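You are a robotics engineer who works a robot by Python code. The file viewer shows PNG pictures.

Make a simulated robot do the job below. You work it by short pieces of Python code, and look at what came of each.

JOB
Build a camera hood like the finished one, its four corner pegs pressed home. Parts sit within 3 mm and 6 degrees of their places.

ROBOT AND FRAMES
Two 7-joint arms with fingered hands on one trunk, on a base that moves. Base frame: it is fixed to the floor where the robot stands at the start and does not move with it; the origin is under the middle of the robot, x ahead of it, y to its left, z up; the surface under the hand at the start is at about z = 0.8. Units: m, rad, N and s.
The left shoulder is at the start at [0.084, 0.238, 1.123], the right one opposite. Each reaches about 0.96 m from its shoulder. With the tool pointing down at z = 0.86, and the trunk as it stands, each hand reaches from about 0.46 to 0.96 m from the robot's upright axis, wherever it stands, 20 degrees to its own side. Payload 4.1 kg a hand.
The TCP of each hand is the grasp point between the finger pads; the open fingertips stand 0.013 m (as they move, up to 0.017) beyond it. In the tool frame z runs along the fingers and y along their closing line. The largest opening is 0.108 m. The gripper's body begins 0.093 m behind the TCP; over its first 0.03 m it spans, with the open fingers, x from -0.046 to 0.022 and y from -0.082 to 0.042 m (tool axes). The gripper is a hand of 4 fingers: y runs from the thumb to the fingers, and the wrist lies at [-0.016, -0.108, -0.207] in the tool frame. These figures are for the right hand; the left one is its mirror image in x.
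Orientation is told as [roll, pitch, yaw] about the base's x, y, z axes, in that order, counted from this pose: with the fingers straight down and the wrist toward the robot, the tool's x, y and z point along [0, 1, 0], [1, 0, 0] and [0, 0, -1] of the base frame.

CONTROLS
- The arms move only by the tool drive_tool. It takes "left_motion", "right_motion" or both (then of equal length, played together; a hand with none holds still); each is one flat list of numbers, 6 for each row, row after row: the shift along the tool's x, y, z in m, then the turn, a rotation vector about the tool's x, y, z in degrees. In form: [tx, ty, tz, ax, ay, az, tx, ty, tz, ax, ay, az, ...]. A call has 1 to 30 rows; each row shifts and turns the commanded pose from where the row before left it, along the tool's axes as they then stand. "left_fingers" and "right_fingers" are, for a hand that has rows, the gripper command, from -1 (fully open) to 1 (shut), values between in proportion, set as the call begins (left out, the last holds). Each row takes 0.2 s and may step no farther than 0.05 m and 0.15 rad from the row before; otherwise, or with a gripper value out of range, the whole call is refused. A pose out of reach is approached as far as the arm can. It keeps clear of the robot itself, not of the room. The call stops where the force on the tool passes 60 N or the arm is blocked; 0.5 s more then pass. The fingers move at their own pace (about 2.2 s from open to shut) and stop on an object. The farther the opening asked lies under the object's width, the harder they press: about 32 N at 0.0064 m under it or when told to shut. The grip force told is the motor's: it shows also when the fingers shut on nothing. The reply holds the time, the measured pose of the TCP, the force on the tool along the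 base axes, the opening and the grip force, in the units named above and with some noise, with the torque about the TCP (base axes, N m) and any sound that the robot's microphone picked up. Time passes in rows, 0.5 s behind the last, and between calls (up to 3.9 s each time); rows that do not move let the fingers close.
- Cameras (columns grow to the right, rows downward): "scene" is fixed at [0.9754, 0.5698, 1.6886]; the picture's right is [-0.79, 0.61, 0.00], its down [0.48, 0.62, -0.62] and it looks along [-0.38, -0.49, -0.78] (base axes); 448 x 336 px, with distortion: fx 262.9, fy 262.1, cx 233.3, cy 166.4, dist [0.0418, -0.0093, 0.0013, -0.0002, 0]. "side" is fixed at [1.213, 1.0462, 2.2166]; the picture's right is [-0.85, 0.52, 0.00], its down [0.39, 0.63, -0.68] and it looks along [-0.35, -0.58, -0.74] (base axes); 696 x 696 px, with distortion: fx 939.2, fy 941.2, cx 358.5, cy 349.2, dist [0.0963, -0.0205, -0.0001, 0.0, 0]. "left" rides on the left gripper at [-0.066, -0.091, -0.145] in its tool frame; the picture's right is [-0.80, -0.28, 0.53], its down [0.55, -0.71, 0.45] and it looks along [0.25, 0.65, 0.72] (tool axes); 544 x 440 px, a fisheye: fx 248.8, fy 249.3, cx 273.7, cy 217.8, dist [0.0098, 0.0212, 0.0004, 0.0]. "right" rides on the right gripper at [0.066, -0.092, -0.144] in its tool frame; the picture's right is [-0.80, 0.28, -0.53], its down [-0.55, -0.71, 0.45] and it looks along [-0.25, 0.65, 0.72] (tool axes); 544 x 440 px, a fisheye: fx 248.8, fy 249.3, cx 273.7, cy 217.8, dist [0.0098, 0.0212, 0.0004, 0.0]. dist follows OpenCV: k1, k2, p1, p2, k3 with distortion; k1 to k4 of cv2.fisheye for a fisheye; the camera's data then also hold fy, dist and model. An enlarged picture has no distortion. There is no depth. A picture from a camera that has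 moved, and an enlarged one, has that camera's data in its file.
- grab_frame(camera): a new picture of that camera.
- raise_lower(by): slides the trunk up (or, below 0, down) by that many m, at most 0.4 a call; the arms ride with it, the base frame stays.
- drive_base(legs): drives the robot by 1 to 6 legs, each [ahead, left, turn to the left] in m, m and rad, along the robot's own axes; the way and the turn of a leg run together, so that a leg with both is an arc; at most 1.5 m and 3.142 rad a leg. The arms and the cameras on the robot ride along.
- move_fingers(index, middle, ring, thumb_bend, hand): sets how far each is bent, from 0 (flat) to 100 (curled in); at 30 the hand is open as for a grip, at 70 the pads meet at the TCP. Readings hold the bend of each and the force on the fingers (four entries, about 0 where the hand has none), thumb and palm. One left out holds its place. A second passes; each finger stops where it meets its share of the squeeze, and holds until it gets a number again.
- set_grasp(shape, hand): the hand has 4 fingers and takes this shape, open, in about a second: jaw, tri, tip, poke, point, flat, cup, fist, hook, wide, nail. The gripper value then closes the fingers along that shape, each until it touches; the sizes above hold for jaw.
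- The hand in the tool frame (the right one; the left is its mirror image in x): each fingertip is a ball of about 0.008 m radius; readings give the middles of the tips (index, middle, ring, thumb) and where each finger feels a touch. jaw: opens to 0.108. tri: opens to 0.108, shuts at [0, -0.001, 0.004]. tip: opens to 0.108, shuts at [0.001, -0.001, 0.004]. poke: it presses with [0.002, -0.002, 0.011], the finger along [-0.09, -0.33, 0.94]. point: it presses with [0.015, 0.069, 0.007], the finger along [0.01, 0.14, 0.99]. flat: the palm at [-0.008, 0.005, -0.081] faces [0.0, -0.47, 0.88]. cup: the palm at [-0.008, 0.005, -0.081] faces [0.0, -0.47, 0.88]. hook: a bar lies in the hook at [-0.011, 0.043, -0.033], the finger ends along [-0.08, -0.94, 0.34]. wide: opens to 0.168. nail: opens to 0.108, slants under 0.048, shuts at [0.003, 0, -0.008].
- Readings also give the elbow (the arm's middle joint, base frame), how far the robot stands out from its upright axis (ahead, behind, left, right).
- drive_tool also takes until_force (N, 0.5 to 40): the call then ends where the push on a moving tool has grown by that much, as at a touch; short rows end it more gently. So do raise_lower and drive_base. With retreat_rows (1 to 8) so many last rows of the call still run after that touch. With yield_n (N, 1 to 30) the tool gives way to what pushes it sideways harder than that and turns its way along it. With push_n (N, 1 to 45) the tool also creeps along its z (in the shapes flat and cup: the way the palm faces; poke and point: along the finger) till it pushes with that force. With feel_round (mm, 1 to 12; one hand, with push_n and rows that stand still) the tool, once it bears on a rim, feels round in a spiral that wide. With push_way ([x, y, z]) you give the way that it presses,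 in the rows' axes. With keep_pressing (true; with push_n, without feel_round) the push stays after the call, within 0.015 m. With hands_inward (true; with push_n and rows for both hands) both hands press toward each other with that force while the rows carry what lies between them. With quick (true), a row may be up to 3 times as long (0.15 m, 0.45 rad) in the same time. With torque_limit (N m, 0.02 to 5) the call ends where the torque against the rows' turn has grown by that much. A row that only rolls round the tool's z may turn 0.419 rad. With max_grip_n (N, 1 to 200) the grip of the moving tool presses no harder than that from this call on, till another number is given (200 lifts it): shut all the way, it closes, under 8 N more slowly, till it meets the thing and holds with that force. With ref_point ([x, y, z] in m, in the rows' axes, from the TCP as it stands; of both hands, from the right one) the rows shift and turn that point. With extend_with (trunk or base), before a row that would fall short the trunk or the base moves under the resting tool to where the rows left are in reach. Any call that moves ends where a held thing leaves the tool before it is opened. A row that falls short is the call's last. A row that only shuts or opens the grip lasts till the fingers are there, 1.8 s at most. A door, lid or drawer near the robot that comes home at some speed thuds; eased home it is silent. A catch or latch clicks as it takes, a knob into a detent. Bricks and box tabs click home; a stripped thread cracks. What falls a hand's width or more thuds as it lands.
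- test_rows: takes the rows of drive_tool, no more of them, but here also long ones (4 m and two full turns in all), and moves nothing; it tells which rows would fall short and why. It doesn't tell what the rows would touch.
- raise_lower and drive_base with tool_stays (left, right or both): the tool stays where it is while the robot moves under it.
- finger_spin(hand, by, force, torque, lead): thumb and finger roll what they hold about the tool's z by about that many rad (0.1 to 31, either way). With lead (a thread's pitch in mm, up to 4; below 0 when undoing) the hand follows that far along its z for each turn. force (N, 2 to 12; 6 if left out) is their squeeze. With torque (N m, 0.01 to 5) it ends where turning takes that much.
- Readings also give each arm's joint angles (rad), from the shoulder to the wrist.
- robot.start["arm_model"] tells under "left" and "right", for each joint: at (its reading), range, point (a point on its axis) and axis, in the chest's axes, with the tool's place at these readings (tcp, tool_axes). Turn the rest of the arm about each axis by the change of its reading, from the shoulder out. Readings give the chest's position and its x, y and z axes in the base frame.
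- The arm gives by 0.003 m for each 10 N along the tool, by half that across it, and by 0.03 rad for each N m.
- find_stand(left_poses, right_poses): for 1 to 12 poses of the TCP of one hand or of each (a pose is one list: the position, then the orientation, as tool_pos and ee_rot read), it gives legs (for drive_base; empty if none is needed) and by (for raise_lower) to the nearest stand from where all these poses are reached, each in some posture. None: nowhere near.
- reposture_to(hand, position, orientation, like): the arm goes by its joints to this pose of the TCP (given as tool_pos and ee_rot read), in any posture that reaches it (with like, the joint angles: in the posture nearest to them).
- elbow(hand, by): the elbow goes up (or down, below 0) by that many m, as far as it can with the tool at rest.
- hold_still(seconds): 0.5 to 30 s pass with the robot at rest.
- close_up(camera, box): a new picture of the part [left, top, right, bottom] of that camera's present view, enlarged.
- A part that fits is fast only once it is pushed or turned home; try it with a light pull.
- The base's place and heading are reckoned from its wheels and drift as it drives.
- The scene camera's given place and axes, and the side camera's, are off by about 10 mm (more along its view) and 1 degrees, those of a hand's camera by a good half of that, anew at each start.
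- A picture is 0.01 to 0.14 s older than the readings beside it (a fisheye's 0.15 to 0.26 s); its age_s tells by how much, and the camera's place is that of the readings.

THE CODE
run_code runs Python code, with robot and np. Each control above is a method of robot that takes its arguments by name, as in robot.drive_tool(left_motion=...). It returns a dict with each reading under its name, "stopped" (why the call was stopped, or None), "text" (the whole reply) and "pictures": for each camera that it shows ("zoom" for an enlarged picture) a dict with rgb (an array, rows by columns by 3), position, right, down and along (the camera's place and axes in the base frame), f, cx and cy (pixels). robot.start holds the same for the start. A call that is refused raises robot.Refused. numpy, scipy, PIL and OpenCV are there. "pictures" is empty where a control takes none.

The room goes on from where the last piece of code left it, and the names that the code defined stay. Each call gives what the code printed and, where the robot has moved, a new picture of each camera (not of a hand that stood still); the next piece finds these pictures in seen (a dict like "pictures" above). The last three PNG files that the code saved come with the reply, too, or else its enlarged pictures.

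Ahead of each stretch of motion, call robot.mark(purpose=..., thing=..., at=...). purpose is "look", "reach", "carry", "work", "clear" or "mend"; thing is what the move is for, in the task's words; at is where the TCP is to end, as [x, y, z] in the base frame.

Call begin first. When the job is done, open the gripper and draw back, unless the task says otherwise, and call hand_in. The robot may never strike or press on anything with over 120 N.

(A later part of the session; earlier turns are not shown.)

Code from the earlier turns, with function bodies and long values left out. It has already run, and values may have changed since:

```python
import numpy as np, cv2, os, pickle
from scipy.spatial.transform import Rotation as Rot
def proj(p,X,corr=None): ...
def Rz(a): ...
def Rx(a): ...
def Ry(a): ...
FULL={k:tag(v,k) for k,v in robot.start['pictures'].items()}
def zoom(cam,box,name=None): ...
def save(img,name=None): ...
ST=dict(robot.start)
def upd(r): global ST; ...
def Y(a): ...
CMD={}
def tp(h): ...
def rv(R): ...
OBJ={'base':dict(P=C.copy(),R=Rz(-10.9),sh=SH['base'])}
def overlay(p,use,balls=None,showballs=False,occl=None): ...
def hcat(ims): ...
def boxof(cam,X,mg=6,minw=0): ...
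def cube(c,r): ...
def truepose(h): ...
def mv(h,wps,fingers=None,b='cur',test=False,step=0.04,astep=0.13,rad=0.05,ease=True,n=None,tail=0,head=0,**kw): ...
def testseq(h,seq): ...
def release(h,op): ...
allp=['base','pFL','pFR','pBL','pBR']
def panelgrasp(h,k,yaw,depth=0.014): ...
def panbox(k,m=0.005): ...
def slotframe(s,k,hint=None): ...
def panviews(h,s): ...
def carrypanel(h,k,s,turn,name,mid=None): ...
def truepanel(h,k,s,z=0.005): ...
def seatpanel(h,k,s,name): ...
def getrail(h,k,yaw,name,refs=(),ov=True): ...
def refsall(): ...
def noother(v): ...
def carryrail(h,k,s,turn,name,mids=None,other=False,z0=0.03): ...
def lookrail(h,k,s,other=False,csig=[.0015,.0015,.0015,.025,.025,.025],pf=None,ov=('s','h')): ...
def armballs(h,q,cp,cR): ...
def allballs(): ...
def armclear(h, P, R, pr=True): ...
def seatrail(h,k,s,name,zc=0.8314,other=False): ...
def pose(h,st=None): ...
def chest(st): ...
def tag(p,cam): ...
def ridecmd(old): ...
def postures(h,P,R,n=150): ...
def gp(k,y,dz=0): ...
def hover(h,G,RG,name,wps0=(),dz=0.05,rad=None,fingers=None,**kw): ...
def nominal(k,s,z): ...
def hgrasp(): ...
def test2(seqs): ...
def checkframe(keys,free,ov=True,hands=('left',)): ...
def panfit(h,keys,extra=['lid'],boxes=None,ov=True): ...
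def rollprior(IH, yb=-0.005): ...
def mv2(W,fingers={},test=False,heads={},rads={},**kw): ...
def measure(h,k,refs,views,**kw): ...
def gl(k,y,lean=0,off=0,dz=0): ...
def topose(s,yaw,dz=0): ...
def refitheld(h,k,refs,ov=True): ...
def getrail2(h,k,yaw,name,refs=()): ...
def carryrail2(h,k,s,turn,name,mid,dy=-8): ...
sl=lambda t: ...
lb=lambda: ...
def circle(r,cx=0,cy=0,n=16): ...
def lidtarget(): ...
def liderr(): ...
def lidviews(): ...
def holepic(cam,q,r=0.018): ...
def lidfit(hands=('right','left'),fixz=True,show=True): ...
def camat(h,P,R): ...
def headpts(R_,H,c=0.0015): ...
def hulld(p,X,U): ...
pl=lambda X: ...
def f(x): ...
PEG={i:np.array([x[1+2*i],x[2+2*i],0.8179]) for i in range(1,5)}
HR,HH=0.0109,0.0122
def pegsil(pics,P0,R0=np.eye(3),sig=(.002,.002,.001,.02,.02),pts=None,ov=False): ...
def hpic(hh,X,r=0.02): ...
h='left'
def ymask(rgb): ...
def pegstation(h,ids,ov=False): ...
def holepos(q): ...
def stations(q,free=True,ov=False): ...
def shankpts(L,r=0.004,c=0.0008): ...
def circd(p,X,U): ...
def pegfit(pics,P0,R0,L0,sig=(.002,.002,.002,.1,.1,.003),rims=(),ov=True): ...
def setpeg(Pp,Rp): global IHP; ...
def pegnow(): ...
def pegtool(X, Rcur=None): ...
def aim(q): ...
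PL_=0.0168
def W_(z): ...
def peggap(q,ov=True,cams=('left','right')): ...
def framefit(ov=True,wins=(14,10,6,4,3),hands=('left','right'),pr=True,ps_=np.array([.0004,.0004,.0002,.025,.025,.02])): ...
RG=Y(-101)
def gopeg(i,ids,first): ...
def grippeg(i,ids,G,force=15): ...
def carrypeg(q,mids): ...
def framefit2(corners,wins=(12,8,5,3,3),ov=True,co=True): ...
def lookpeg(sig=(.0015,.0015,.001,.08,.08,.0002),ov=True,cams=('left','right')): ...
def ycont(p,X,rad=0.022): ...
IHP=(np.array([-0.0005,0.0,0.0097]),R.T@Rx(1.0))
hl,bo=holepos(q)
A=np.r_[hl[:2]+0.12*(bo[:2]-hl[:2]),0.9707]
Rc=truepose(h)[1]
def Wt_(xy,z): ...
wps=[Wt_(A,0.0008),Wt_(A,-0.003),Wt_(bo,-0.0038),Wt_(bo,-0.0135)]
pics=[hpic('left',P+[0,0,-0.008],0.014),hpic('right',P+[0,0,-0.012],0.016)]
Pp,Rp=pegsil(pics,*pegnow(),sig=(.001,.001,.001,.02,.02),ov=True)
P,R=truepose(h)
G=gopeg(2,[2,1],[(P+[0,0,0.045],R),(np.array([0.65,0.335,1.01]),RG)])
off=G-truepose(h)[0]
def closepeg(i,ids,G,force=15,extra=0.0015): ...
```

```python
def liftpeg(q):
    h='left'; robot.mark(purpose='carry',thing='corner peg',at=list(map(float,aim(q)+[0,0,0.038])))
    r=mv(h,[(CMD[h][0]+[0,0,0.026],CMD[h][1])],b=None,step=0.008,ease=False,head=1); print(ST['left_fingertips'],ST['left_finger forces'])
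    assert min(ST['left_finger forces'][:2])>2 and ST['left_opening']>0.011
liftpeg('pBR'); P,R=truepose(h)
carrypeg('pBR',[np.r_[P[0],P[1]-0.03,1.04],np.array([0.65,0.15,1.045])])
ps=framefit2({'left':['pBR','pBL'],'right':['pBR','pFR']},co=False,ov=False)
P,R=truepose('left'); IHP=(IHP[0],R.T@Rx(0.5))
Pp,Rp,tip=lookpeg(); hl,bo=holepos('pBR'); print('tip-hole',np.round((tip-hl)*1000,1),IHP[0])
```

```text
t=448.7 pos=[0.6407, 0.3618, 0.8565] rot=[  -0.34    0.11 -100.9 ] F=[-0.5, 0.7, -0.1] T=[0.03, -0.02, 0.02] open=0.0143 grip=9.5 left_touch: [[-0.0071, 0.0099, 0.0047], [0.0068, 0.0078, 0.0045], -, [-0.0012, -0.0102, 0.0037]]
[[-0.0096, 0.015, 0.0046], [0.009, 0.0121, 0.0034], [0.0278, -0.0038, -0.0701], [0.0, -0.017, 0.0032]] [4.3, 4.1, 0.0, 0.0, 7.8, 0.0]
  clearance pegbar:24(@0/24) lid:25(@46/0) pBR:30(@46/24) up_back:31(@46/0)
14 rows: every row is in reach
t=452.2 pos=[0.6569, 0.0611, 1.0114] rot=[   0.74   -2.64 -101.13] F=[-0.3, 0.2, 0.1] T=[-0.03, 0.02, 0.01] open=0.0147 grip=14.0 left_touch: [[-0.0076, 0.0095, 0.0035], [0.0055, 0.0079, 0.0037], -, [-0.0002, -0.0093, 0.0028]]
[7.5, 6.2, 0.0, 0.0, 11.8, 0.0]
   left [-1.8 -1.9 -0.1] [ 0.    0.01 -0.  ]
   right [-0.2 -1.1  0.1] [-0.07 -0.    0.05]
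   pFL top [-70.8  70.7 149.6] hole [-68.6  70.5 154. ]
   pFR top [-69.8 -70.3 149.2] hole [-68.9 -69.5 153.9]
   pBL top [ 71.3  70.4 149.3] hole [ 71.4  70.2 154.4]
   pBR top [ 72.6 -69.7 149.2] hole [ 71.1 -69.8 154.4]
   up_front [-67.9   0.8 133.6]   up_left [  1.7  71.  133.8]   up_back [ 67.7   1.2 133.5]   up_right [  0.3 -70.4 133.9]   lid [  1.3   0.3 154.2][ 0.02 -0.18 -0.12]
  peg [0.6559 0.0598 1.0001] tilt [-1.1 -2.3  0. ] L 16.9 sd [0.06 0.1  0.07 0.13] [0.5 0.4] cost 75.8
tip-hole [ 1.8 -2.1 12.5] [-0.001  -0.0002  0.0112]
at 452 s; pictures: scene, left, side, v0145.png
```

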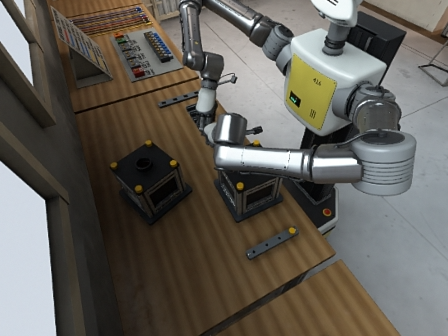

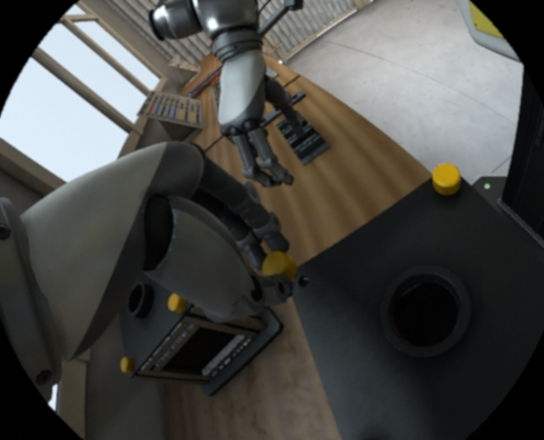

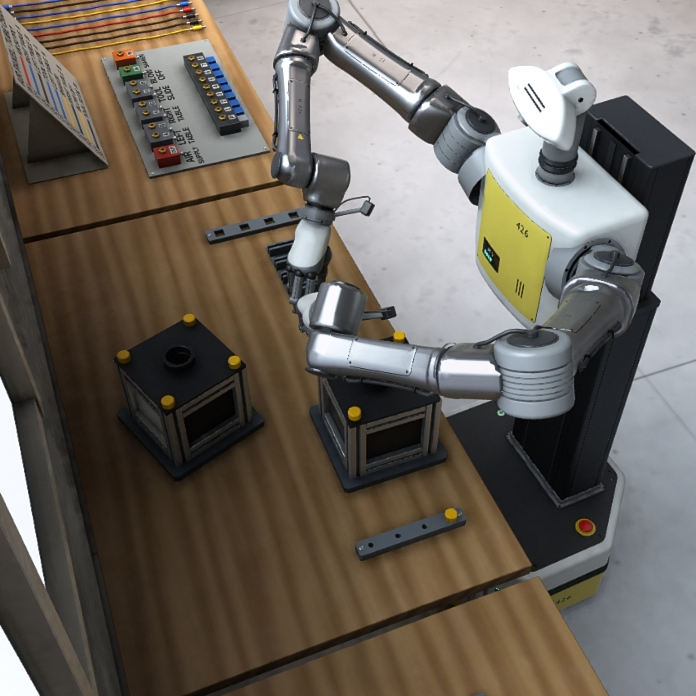

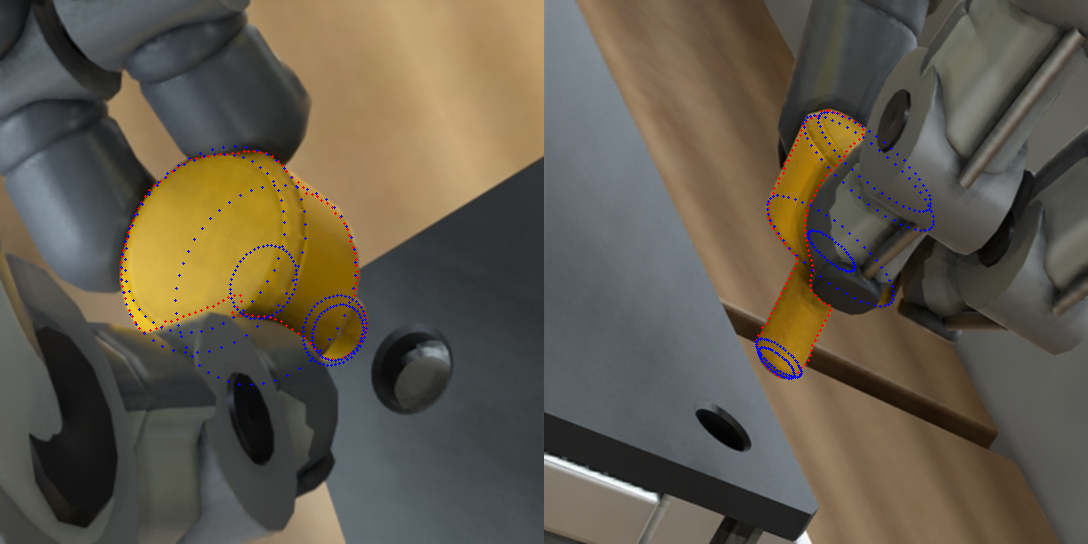

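```python
def insertpeg(q):
    global A,Rc
    h='left'; hl,bo=holepos(q); A=np.r_[hl[:2]+0.2*(bo[:2]-hl[:2]),0.9707]
    mv(h,[pegtool(A+[0,0,PL_+0.003])],n=3,astep=0.03,tail=1)
    stations(q,free=False)
    Pp,Rp,tip=lookpeg(sig=(.001,.001,.001,.012,.012,.0002),ov=False); print('tip-aim',np.round((tip-A)*1000,1),IHP[0],ST['left_finger forces'])
    assert np.abs((tip-A)[:2]).max()<0.003 and tip[2]-A[2]>0.0003 and np.abs(rv(Rp)[:2]).max()<2.5
    Rc=truepose(h)[1]
    wps=[Wt_(A,0.0008),Wt_(A,-0.003),Wt_(bo,-0.0038),Wt_(bo,-0.0135)]
    robot.mark(purpose='work',thing='corner peg',at=list(map(float,wps[-1][0])))
    r=mv(h,wps,step=0.0018,rad=0.0004,ease=False,until_force=5)
    stations(q,free=True); print('underside over lid',np.round((pegnow()[0]-np.r_[bo[:2],0.9707])*1000,1))
    P,R=truepose(h); save(hcat([hpic('left',P+[0,0,-0.008],0.016)['rgb'],hpic('right',P+[0,0,-0.012],0.02)['rgb']]))
insertpeg('pBR')
```

```text
t=453.7 pos=[0.6572, 0.0611, 1.003] rot=[  -1.6    -2.12 -101.01] F=[-0.7, -0.7, -0.8] T=[-0.02, 0.03, -0.02] open=0.0147 grip=14.0 left_touch: [[-0.007, 0.0104, 0.0042], [0.006, 0.0076, 0.0031], -, [-0.0007, -0.0106, 0.0034]]
   left [-1.7 -1.1 -1.7] [-0.03  0.01  0.04]   right [-0.2 -1.5  0.2] [-0.08 -0.01  0.01]  lid err [0.42 0.03 1.13] [ 0.02 -0.18 -0.37]
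  peg [0.6558 0.0609 0.9903] tilt [-0.8  0.   0.1] L 16.8 sd [0.06 0.09 0.07 0.12] [0.4 0.3] cost 76.3
tip-aim [ 0.7 -0.9  2.8] [-0.0011 -0.0003  0.011 ] [7.3, 6.1, 0.0, 0.1, 11.7, 0.0]
t=456.5 pos=[0.6571, 0.0623, 0.9879] rot=[  -1.6    -2.12 -101.01] F=[0.0, 0.5, 1.4] T=[-0.05, -0.06, -0.03] open=0.0138 grip=13.7 left_touch: [[-0.0081, 0.0103, 0.004], [0.005, 0.0076, 0.0039], -, [-0.001, -0.0097, 0.0031]] stopped in row 10 (left hand): the force on the tool changed by as much as was asked; the commanded pose now lies on the row's line, as far along as t
   left [-1.8 -1.6 -0.1] [-0.01 -0.06 -0.06]   right [-0.3 -3.   1.8] [-0.19  0.03  0.05]  lid err [0.35 0.12 1.36] [ 0.05 -0.15 -0.59]
underside over lid [-0.6  0.2  6.1]
at 457 s; pictures: scene, left, side, v0146.png
```

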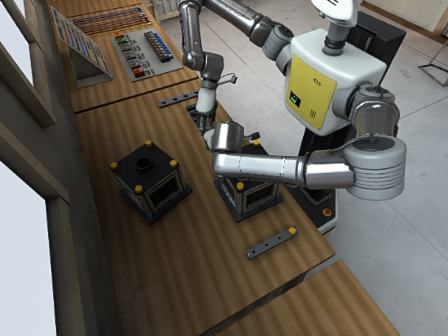

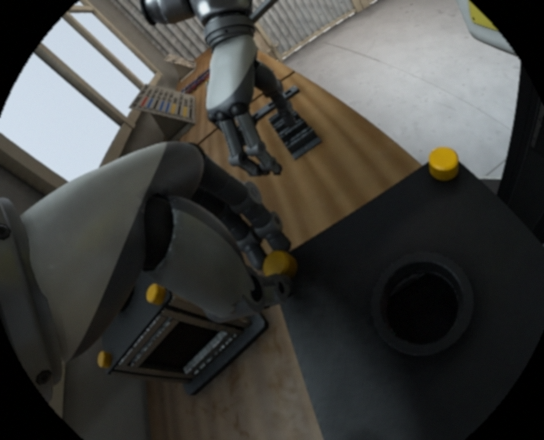

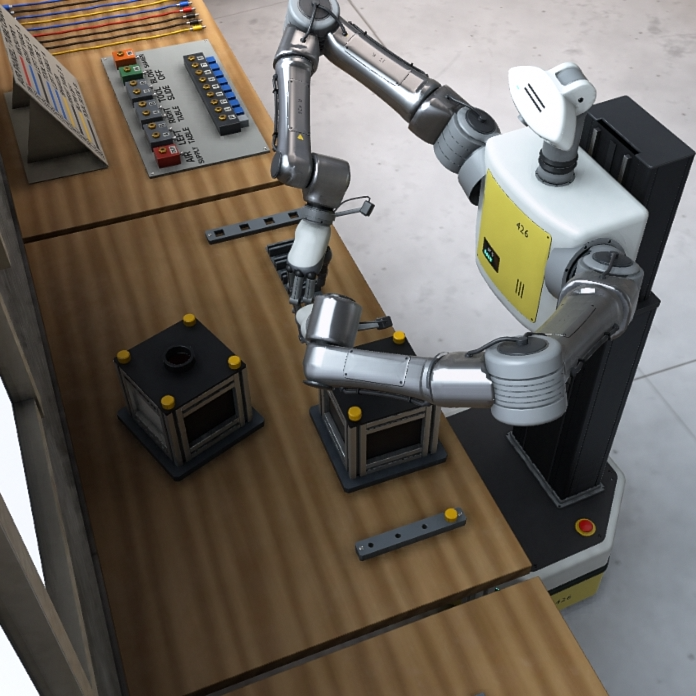

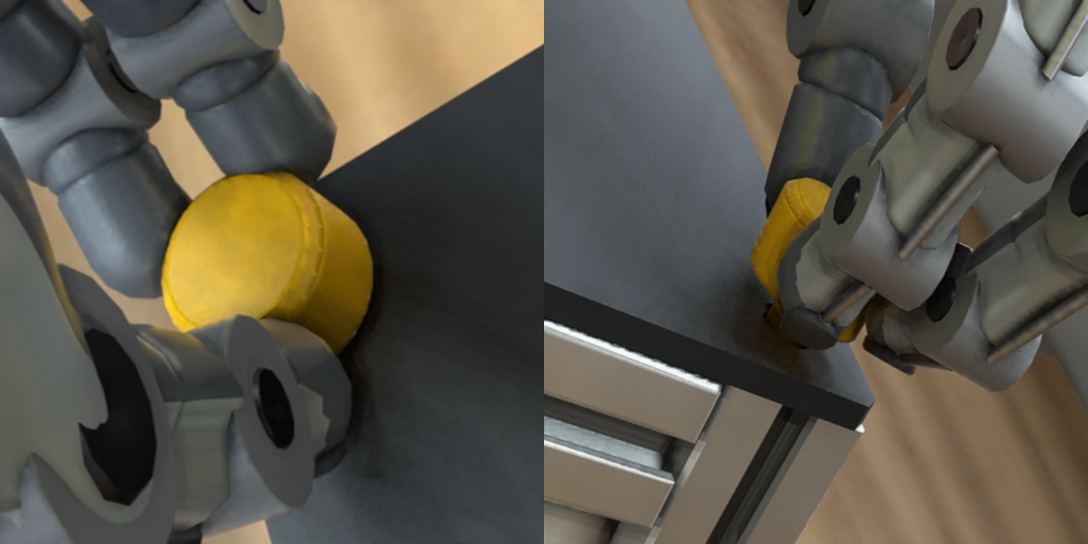

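```python
d=OBJ['base']['R']@np.array([-0.0021,0,0]); P,R=truepose(h)
robot.mark(purpose='mend',thing='corner peg',at=list(map(float,P+d)))
r=mv(h,[(CMD[h][0]+d,CMD[h][1])],b=None,n=2,ease=False,tail=1,until_force=5)
P,R=truepose(h)
robot.mark(purpose='clear',thing='corner peg',at=list(map(float,P+[0,0,0.04])))
assert release(h,0.032)
G=gopeg(1,[1],[(P+[0,0,0.05],R),(np.array([0.605,0.33,1.035]),RG)])
OBJ['lid']['P']=OBJ['lid']['P']+d*0.5; OBJ['pBR']['R']=Ry(-0.7)@OBJ['pBR']['R']
ps=framefit2({'left':['pBL','pFL'],'right':['pBR','pFR']},co=False,ov=False)
save(hcat([overlay(ps['s'][0],['lid']+allp,allballs()),ps['camright'][0]['rgb']]))
```

```text
t=457.6 pos=[0.6558, 0.0613, 0.989] rot=[  -1.6    -2.12 -100.9 ] F=[1.3, 0.2, 1.1] T=[0.03, -0.03, 0.0] open=0.0141 grip=14.1 left_touch: [[-0.0078, 0.01, 0.0039], [0.0066, 0.0076, 0.0041], -, [-0.0017, -0.0106, 0.0026]]
t=459.2 pos=[0.6548, 0.0622, 0.9876] rot=[  -1.6    -2.12 -101.01] F=[-0.7, -0.5, -0.3] T=[0.0, 0.03, 0.0] open=0.0329 grip=0.0 left_mean force: [0.79, -0.29, 0.97]
  released True [0.1, 0.0, 0.0, 0.0, 0.1, 0.1]
  clearance lid:13(@0/0) up_back:20(@0/0) pBR:20(@0/0) up_right:22(@0/24)
14 rows: every row is in reach
t=463.1 pos=[0.5923, 0.3711, 0.8624] rot=[  -0.06   -0.11 -100.44] F=[-0.9, -0.6, 0.5] T=[0.02, 0.01, 0.02] open=0.0328 grip=0.1
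   left [-1.3  0.1 -0.2] [-0.05 -0.01 -0.1 ]
   right [ 0.1 -0.4 -0.8] [-0.04  0.05  0.01]
   pFL top [-70.5  70.9 149.5] hole [-69.   70.6 154.2]
   pFR top [-69.9 -69.7 149.2] hole [-69.6 -69.4 154.2]
   pBL top [ 70.6  70.3 149.3] hole [ 71.   70.1 154.5]
   pBR top [ 70.6 -69.1 149.2] hole [ 70.4 -69.9 154.5]
   up_front [-68.8   0.9 133.6]   up_left [  0.7  71.  133.6]   up_back [ 67.3   1.2 133.5]   up_right [  0.4 -70.4 134.1]   lid [  0.7   0.3 154.4][-0.   -0.12 -0.21]
at 463 s; pictures: scene, left, side, v0147.png
```

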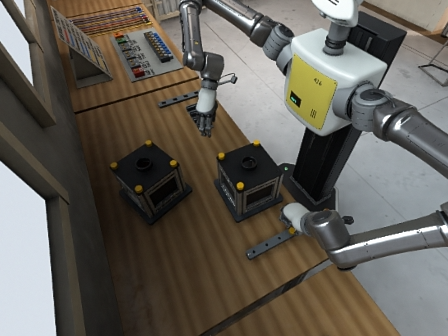

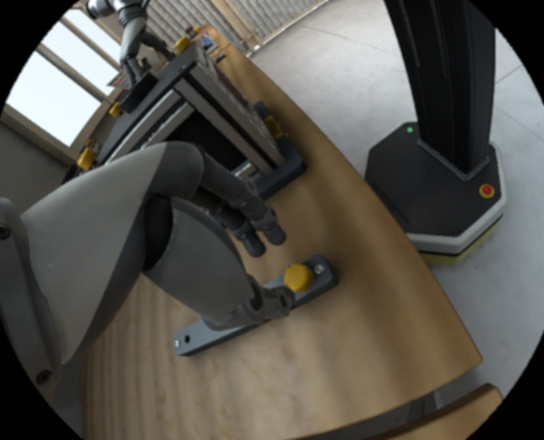

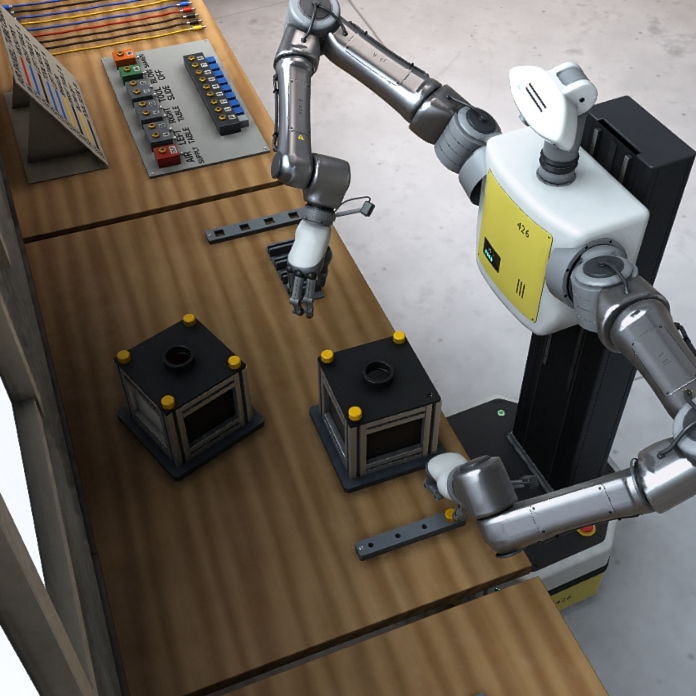

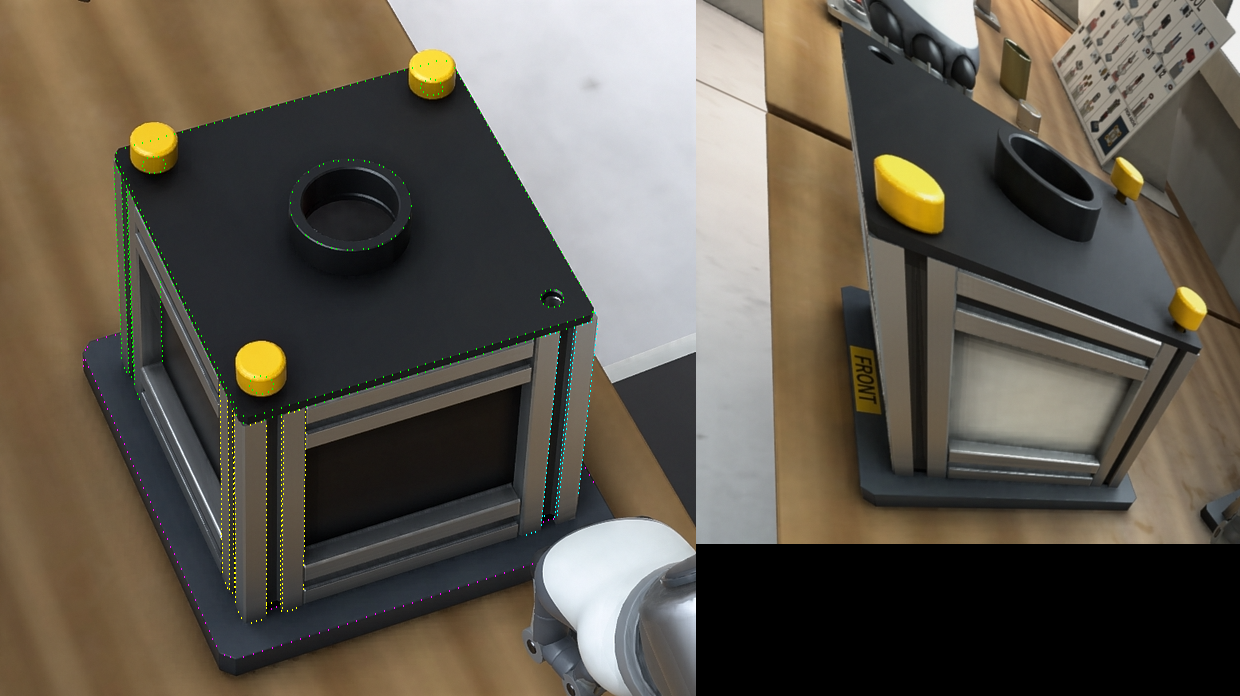

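```python
pegstation(h,[1]); print('to go',np.round((G-truepose(h)[0])*1000,1))
r=mv(h,[(G+[0,0,0.0005],RG)],step=0.014,tail=1)
pegstation(h,[1],ov=True); off=G-truepose(h)[0]; print('  off',np.round(off*1000,1))
```

```text
station [-1.6  0.5 -0.6] [ 0.01  0.   -0.  ] sd [0.22 0.4  0.69]
to go [ -0.5  -2.1 -32.4]
t=464.2 pos=[0.5896, 0.3692, 0.832] rot=[  -0.06    0.29 -100.96] F=[0.4, 0.9, -0.5] T=[-0.02, 0.02, -0.02] open=0.0328 grip=0.1
  station [-0.1 -0.7  0.4] [ 0.01  0.01 -0.  ] sd [0.2  0.41 0.62]
  off [ 0.6  1.  -3. ]
at 464 s; pictures: scene, left, side, v0148.png
```

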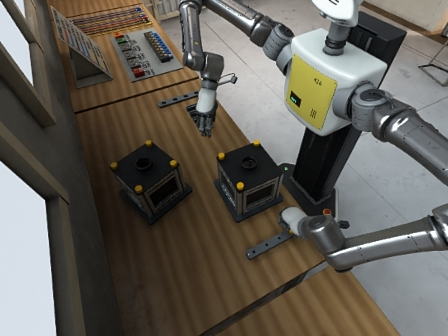

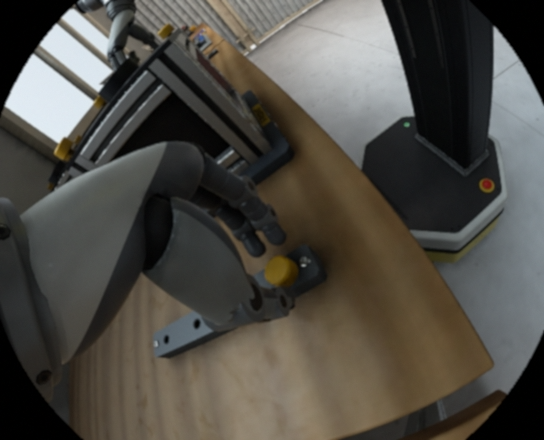

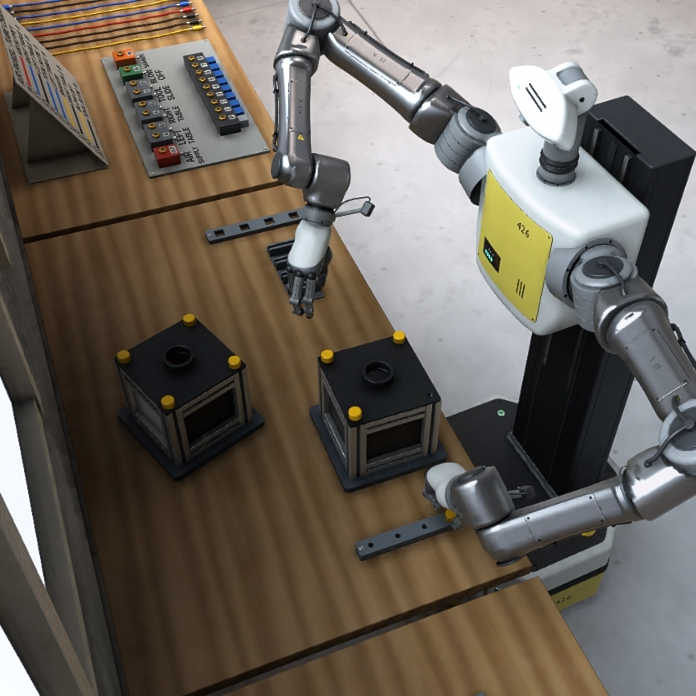

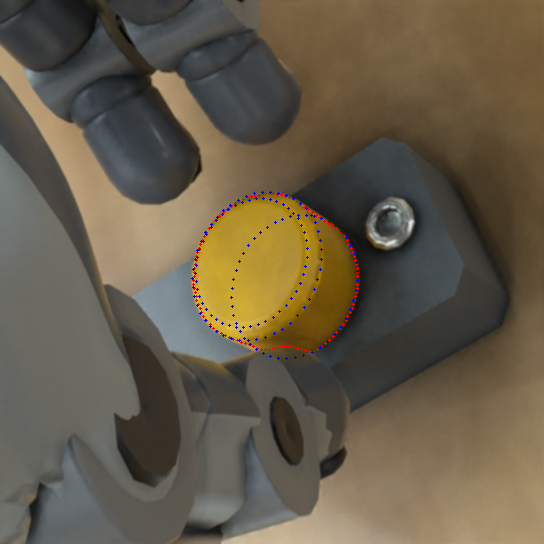

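```python
closepeg(1,[1],G,force=14,extra=0.0017)
```

```text
t=466.1 pos=[0.5903, 0.3694, 0.8293] rot=[  -0.06    0.23 -100.84] F=[-1.1, -0.2, 1.2] T=[-0.01, 0.03, 0.02] open=0.0145 grip=9.5 left_mean force: [0.38, -0.06, 0.17] left_touch: [[-0.0067, 0.008, 0.006], [0.006, 0.0063, 0.0038], -, [0.0, -0.013, 0.0028]]
[[-0.0093, 0.0119, 0.0046], [0.0098, 0.0098, 0.0044], [0.0269, -0.0066, -0.0638], [0.0012, -0.0189, 0.0032]] [5.2, 3.7, 0.0, 0.1, 8.5, 0.0]
  station [ 0.1 -0.9 -1.2] [ 0.01  0.01 -0.  ] sd [0.23 0.52 0.74]
[-0.0007 -0.0024  0.01  ]
at 466 s; pictures: scene, left, side, v0149.png
```

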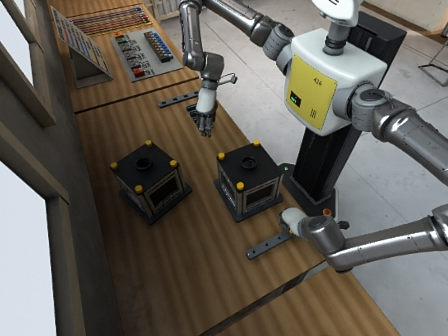

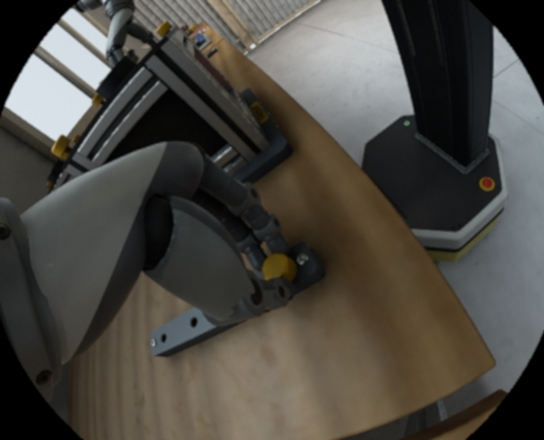

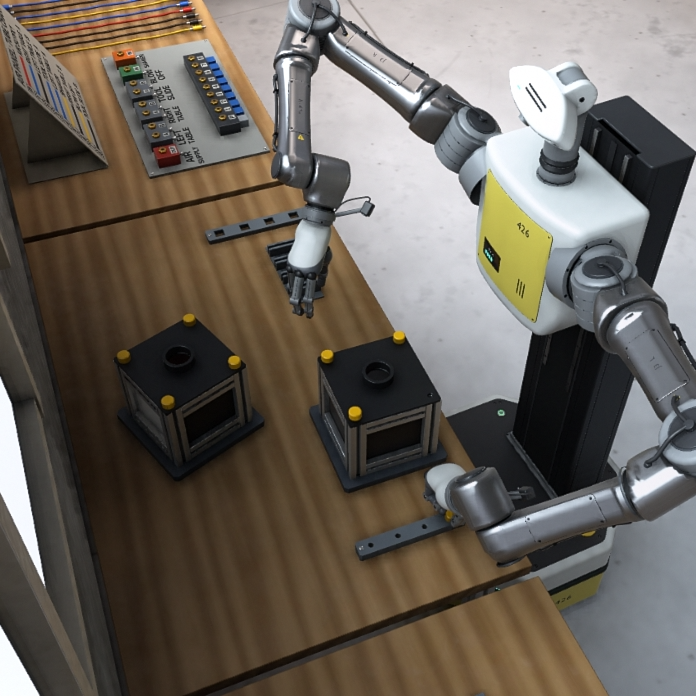

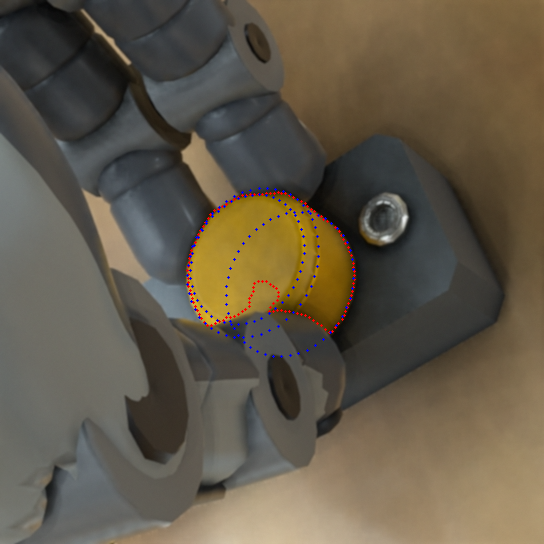

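```python
liftpeg('pFL'); P,R=truepose(h)
carrypeg('pFL',[np.r_[P[0]-0.005,P[1]-0.015,1.025]])
X=truepose(h)[0]+[0,0,-0.02]; tp('right'); print(proj(FULL['right'],np.array([X,aim('pFL')])))
ps=framefit2({'left':['pFL'],'right':['pFR']},co=False,ov=False)
P,R=truepose('left'); IHP=(IHP[0],R.T@Rx(0.0))
try:
    save(hcat([hpic('left',X,0.018)['rgb'],hpic('right',X,0.04)['rgb']]))
except Exception as e: print(e)
```

```text
t=467.6 pos=[0.5922, 0.3703, 0.8566] rot=[   0.06    0.29 -100.96] F=[0.1, -0.4, 0.4] T=[0.01, 0.02, -0.02] open=0.0125 grip=9.9 left_touch: [[-0.007, 0.0069, 0.0043], [0.0066, 0.0062, 0.004], -, [0.0007, -0.0132, 0.0029]]
[[-0.0093, 0.0119, 0.0046], [0.0098, 0.0098, 0.0044], [0.0274, -0.0038, -0.0704], [0.0012, -0.0189, 0.0032]] [4.6, 3.4, 0.0, 0.0, 8.4, 0.0]
  clearance pegbar:23(@0/24) lid:24(@31/0) pFL:28(@31/0) up_front:29(@31/24)
11 rows: every row is in reach
t=470.3 pos=[0.5411, 0.2252, 1.0098] rot=[   0.63   -2.86 -101.18] F=[-0.1, 0.0, 0.2] T=[0.01, -0.01, 0.0] open=0.0126 grip=10.0 left_touch: [[-0.0064, 0.0066, 0.0041], [0.0062, 0.0056, 0.0037], -, [0.0002, -0.0125, 0.0031]]
[4.8, 4.8, 0.0, 0.0, 8.7, 0.0]
[[138.4406 -21.8774]
 [135.2952  -7.7791]]
   left [-1.2 -0.1 -1.2] [-0.    0.01 -0.09]
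   right [-0.1 -0.  -0.6] [-0.05  0.05  0.02]
   pFL top [-70.6  70.7 149.6] hole [-69.1  70.5 154.1]
   pFR top [-70.  -69.9 149.3] hole [-69.6 -69.5 154.2]
   pBL top [ 70.5  70.3 149.3] hole [ 70.9  70.  154.4]
   pBR top [ 70.6 -69.2 149.2] hole [ 70.4 -70.  154.5]
   up_front [-68.6   0.9 133.6]   up_left [  0.9  70.9 133.5]   up_back [ 67.3   1.3 133.5]   up_right [  0.2 -70.6 134.1]   lid [  0.6   0.3 154.3][-0.06 -0.13 -0.18]
at 470 s; pictures: scene, left, side, v0150.png
```

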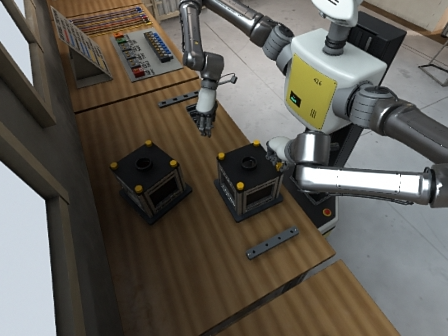

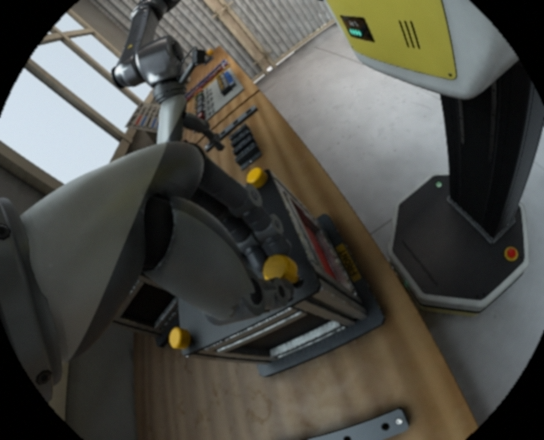

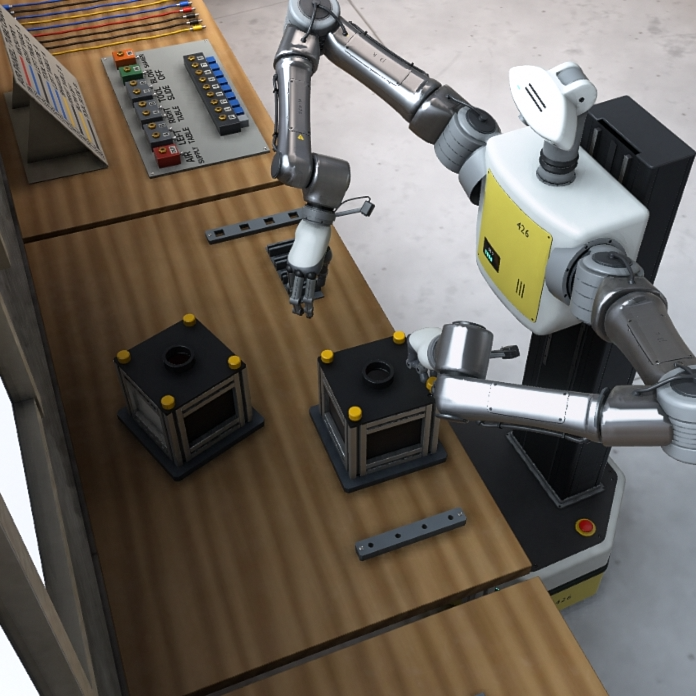

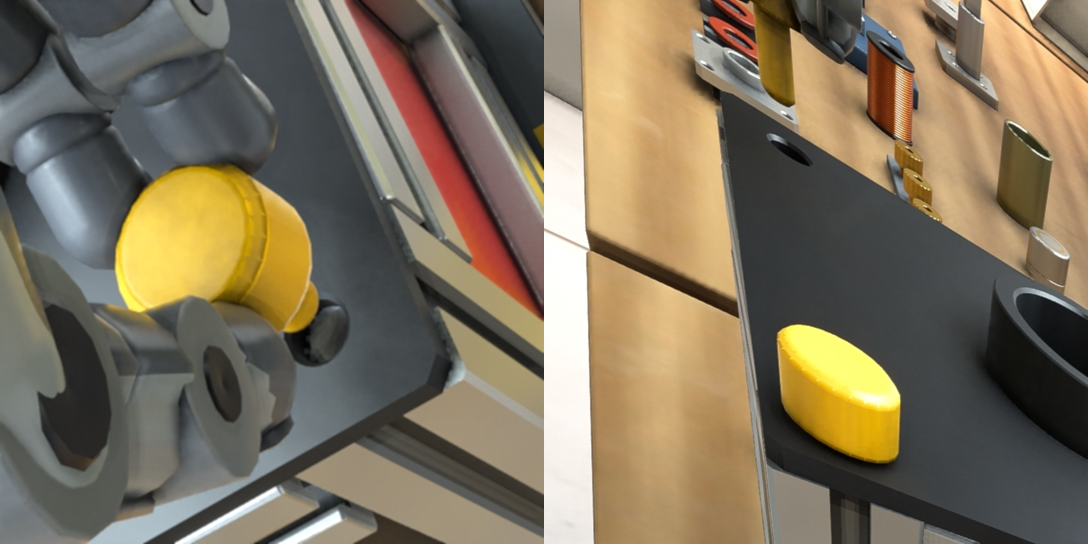

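```python
def lookpeg(sig=(.0015,.0015,.001,.08,.08,.0002),ov=True,cams=None):
    P,R=truepose('left'); pics=[hpic('left',P+[0,0,-0.012],0.014),hpic('right',np.r_[P[:2],0.99],0.04),zoom('side',boxof('side',cube(P+[0,0,-0.012],0.02),minw=60))]
    Pp,Rp,L=pegfit(pics,*pegnow(),0.0168,sig=sig,ov=ov); setpeg(Pp,Rp); return Pp,Rp,Pp-Rp[:,2]*L
Pp,Rp,tip=lookpeg(); hl,bo=holepos('pFL'); print('tip-hole',np.round((tip-hl)*1000,1),IHP[0])
```

```text
peg [0.5418 0.2278 0.9968] tilt [-2.8 -0.6  0. ] L 16.8 sd [0.07 0.12 0.11 0.13] [0.5 0.4] cost 108.7
tip-hole [-1.7  1.   9.7] [-0.0004 -0.0026  0.0117]
at 470 s; pictures: v0151.png
```

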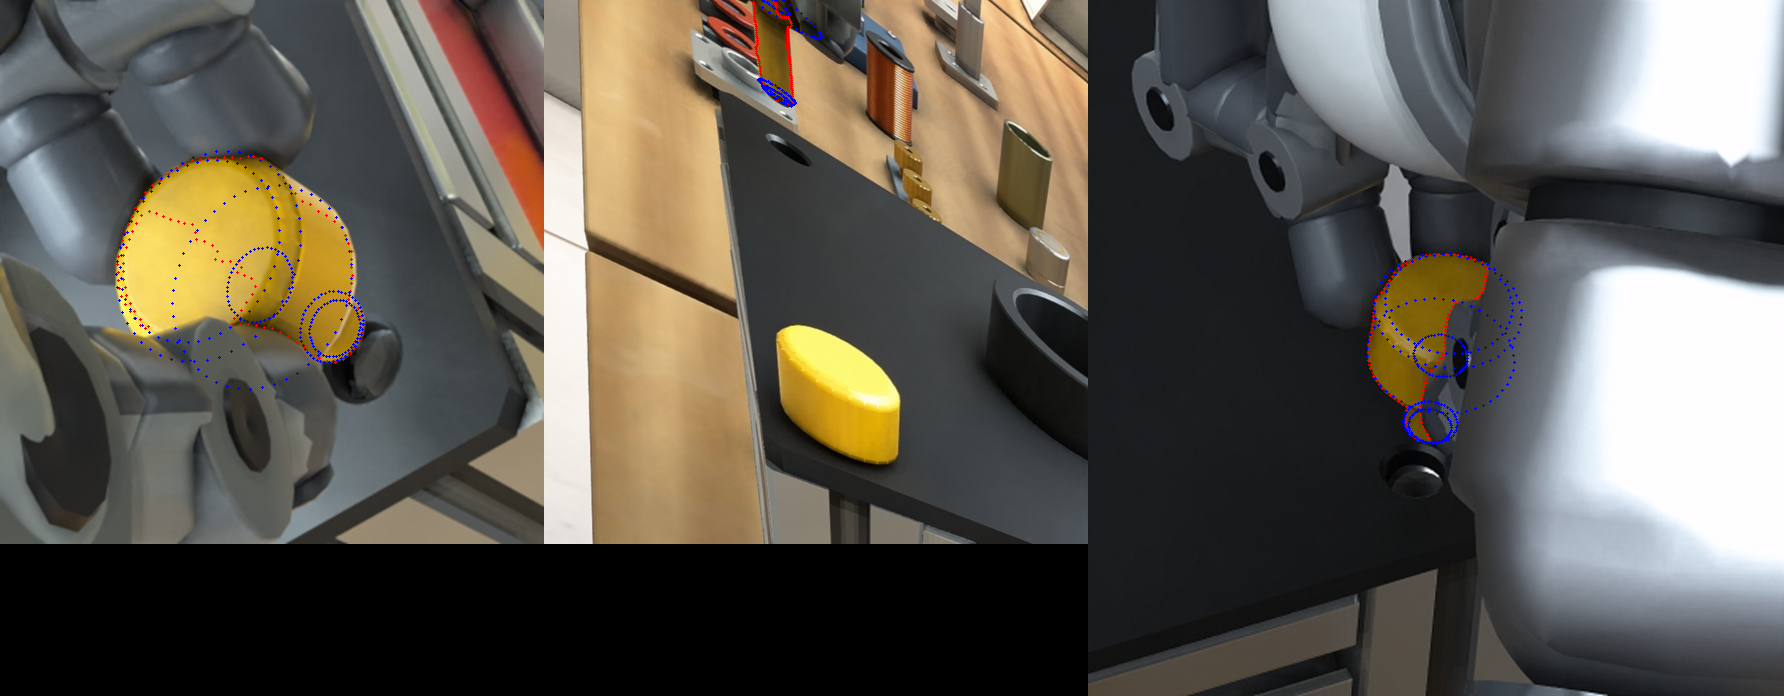

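```python
boxof0=boxof
def boxof(cam,pts,*a,**kw):
    b=list(boxof0(cam,pts,*a,**kw))
    if cam in('left','right'):
        b[0]=min(max(b[0],0),504); b[1]=min(max(b[1],0),400); b[2]=min(max(b[2],b[0]+40),544); b[3]=min(max(b[3],b[1]+40),440)
    return b
insertpeg('pFL')
```

```text
t=471.8 pos=[0.5428, 0.2236, 1.0037] rot=[  -0.17   -0.52 -101.24] F=[-0.4, 0.3, 0.5] T=[-0.04, 0.0, -0.02] open=0.0131 grip=10.0 left_touch: [[-0.0063, 0.0071, 0.0039], [0.0067, 0.0055, 0.0037], -, [0.0006, -0.0132, 0.0034]]
   left [-0.4 -0.6 -0.7] [-0.07 -0.01 -0.21]   right [-0.1 -0.4 -0.6] [-0.07  0.04  0.01]  lid err [ 0.53 -0.22  1.26] [-0.06 -0.13 -0.26]
  peg [0.5444 0.2264 0.9914] tilt [-0.4 -0.6 -0. ] L 17.0 sd [0.06 0.09 0.1  0.13] [0.4 0.3] cost 111.2
tip-aim [1.1 0.2 3.7] [-0.0003 -0.0028  0.0115] [5.5, 4.5, 0.0, 0.0, 8.2, 0.1]
t=474.5 pos=[0.5418, 0.2213, 0.9881] rot=[  -0.17   -0.4  -101.24] F=[2.3, -0.1, 4.4] T=[0.08, -0.03, -0.04] open=0.0132 grip=14.1 left_touch: [[-0.007, 0.0075, 0.0044], [0.007, 0.0054, 0.0039], -, [0.0002, -0.0131, 0.0033]]
   left [-1.8  1.3 -0.2] [-0.27  0.12 -0.29]   right [ 1.  -0.8 -0.1] [-0.09  0.18  0.34]  lid err [ 0.09 -0.28  1.27] [-0.06 -0.13  0.03]
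underside over lid [-0.4 -0.4  5.6]
at 474 s; pictures: scene, left, side, v0152.png
```

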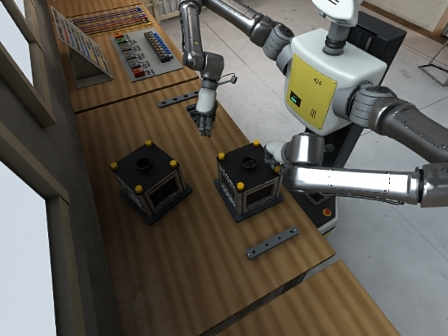

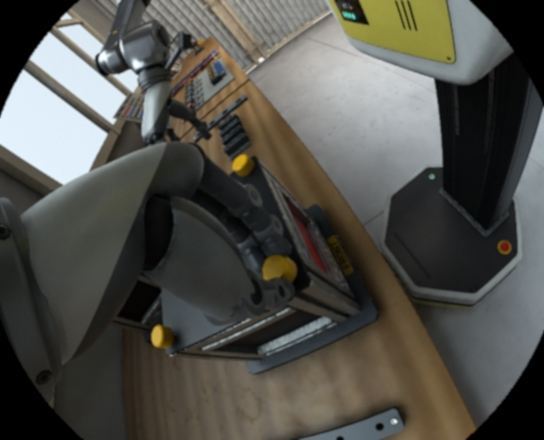

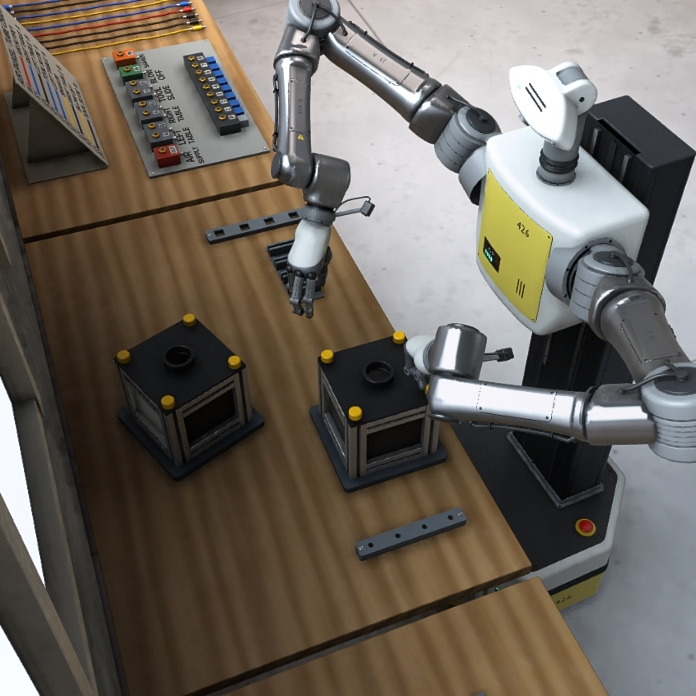

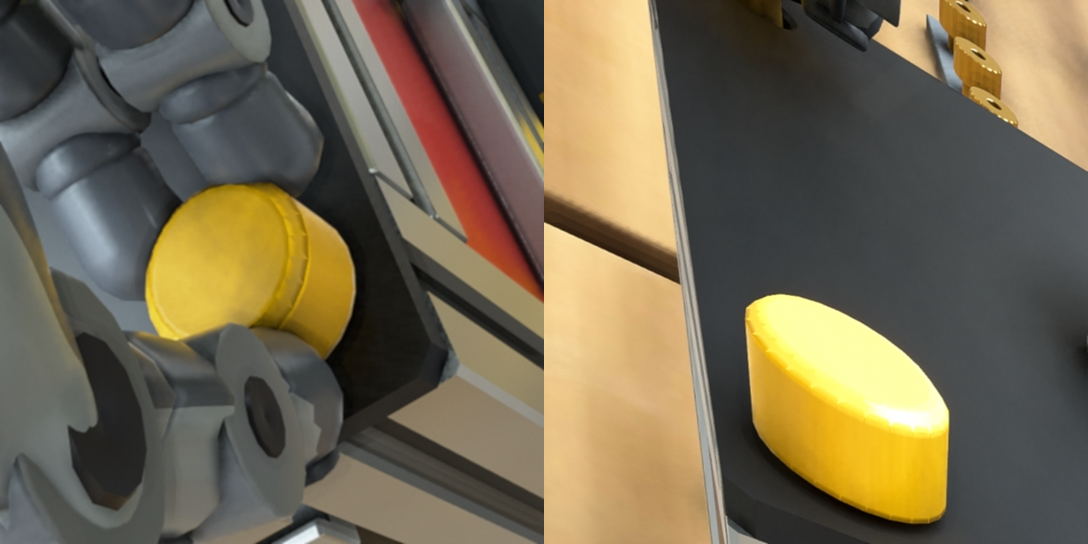

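```python
P,R=truepose(h)
def rotto(a,b):
    a=np.array(a,float)/np.linalg.norm(a); b=np.array(b,float)/np.linalg.norm(b); v=np.cross(a,b); return Rot.from_rotvec(v/np.linalg.norm(v)*np.arctan2(np.linalg.norm(v),a@b)).as_matrix()
FD=np.array([0.09,-0.33,0.94]); FD/=np.linalg.norm(FD); PK=np.array([-0.002,-0.002,0.011])
def pokeR(y): R0=Y(y); return rotto(R0@FD,[0,0,-1])@R0
def pokepose(q,dz,y=-101):
    R_=pokeR(y); X=holepos(q)[0]; return (np.r_[X[:2],0.9707+HH+dz]-R_@PK,R_)
seq=[(P+[0,0,0.04],R)]
for q_ in ['pFL','pBR','pBL','pFR']: seq+=[pokepose(q_,0.03),pokepose(q_,-0.012),pokepose(q_,0.03)]
testseq(h,seq)
for q_ in ['pFL','pBR','pBL','pFR']: armclear(h,*pokepose(q_,0))
robot.mark(purpose='clear',thing='corner peg',at=list(map(float,P+[0,0,0.04])))
assert release(h,0.032)
W=pokepose('pFL',0.04)
wps=[(P+[0,0,0.03],R),W]; assert mv(h,wps,rad=0.012,test=True)
robot.mark(purpose='reach',thing='corner peg',at=list(map(float,W[0])))
mv(h,wps,rad=0.012)
r=upd(robot.set_grasp(shape='poke',hand='left')); print(r['left_fingertips'],r['left_shape'],r['left_bend'],r['stopped'])
```

```text
every row is in reach
  arm clearance [('lid', 139), ('up_left', 143)] q [ 1.54  1.65 -1.82  2.22 -0.37  0.78  1.62]
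  arm clearance [('lid', 84), ('pBL', 88)] q [ 1.57  1.11 -1.68  1.84 -0.35  0.68  1.82]
  arm clearance [('lid', 139), ('pBL', 144)] q [ 1.53  1.35 -1.75  1.78 -0.27  0.94  1.59]
  arm clearance [('lid', 80), ('up_left', 85)] q [ 1.6   1.29 -1.75  2.29 -0.52  0.42  1.98]
t=476.4 pos=[0.5415, 0.2212, 0.9884] rot=[  -0.17   -0.52 -101.24] F=[0.3, 0.2, -0.1] T=[0.0, 0.01, -0.04] open=0.0324 grip=0.0 left_mean force: [0.22, -0.03, 0.54]
  released True [0.1, 0.0, 0.0, 0.1, 0.0, 0.0]
5 rows: every row is in reach
t=478.3 pos=[0.5463, 0.2258, 1.031] rot=[ -5.27 -18.79 -99.81] F=[-0.1, 0.4, 0.6] T=[0.01, 0.01, 0.01] open=0.0323 grip=0.1
[[0.0032, 0.041, 0.0069], [0.0092, -0.0036, -0.0455], [0.0271, -0.0081, -0.0528], [-0.0082, 0.0281, -0.0126]] poke [41.0, 90.0, 91.0, 0.0] None
at 480 s; pictures: scene, left, side
```

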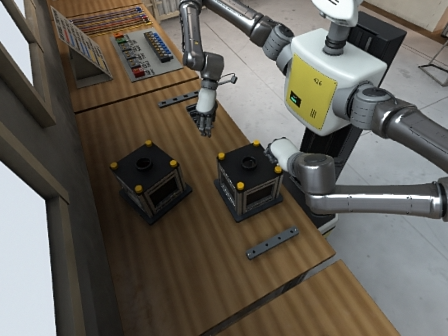

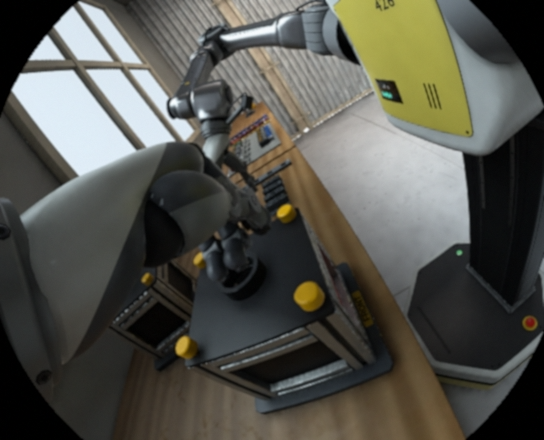

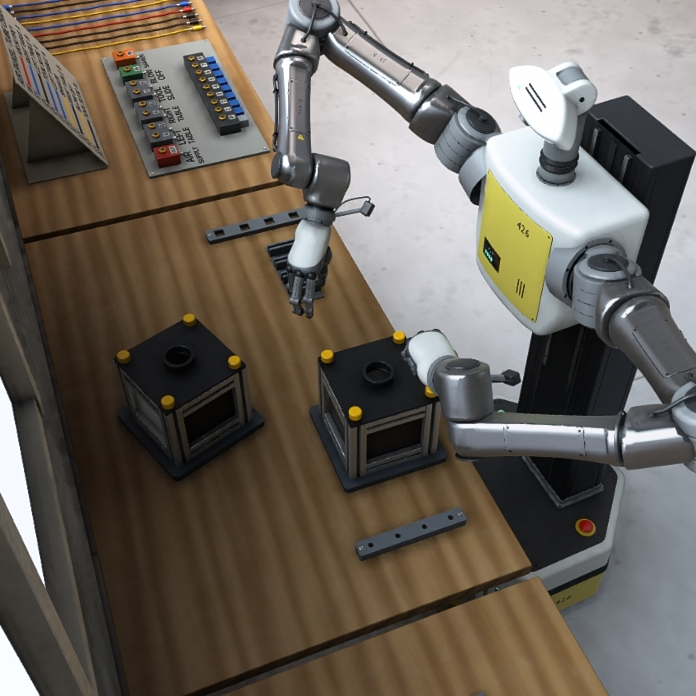

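```python
r=upd(robot.hold_still(seconds=0.5)); print(r['left_fingertips'],r['left_shape'],r['left_bend'],r['left_opening'],r['left_finger forces'],r['left_finger_force'])
P,R=truepose(h)
save(hcat([zoom('left',[130,120,350,340])['rgb'],zoom('scene',boxof('scene',cube(P+[0,0,0.02],0.07)))['rgb']]))
```

```text
[[-0.0016, 0.0016, 0.003], [0.0104, -0.0041, -0.0487], [0.0262, -0.0077, -0.0601], [-0.0057, -0.0034, -0.0414]] poke [71.0, 92.0, 95.0, 100.0] 0.0 [0.1, 0.1, 0.1, 0.0, 0.0, 0.0] 0.1
at 480 s; pictures: scene, side, v0153.png
```

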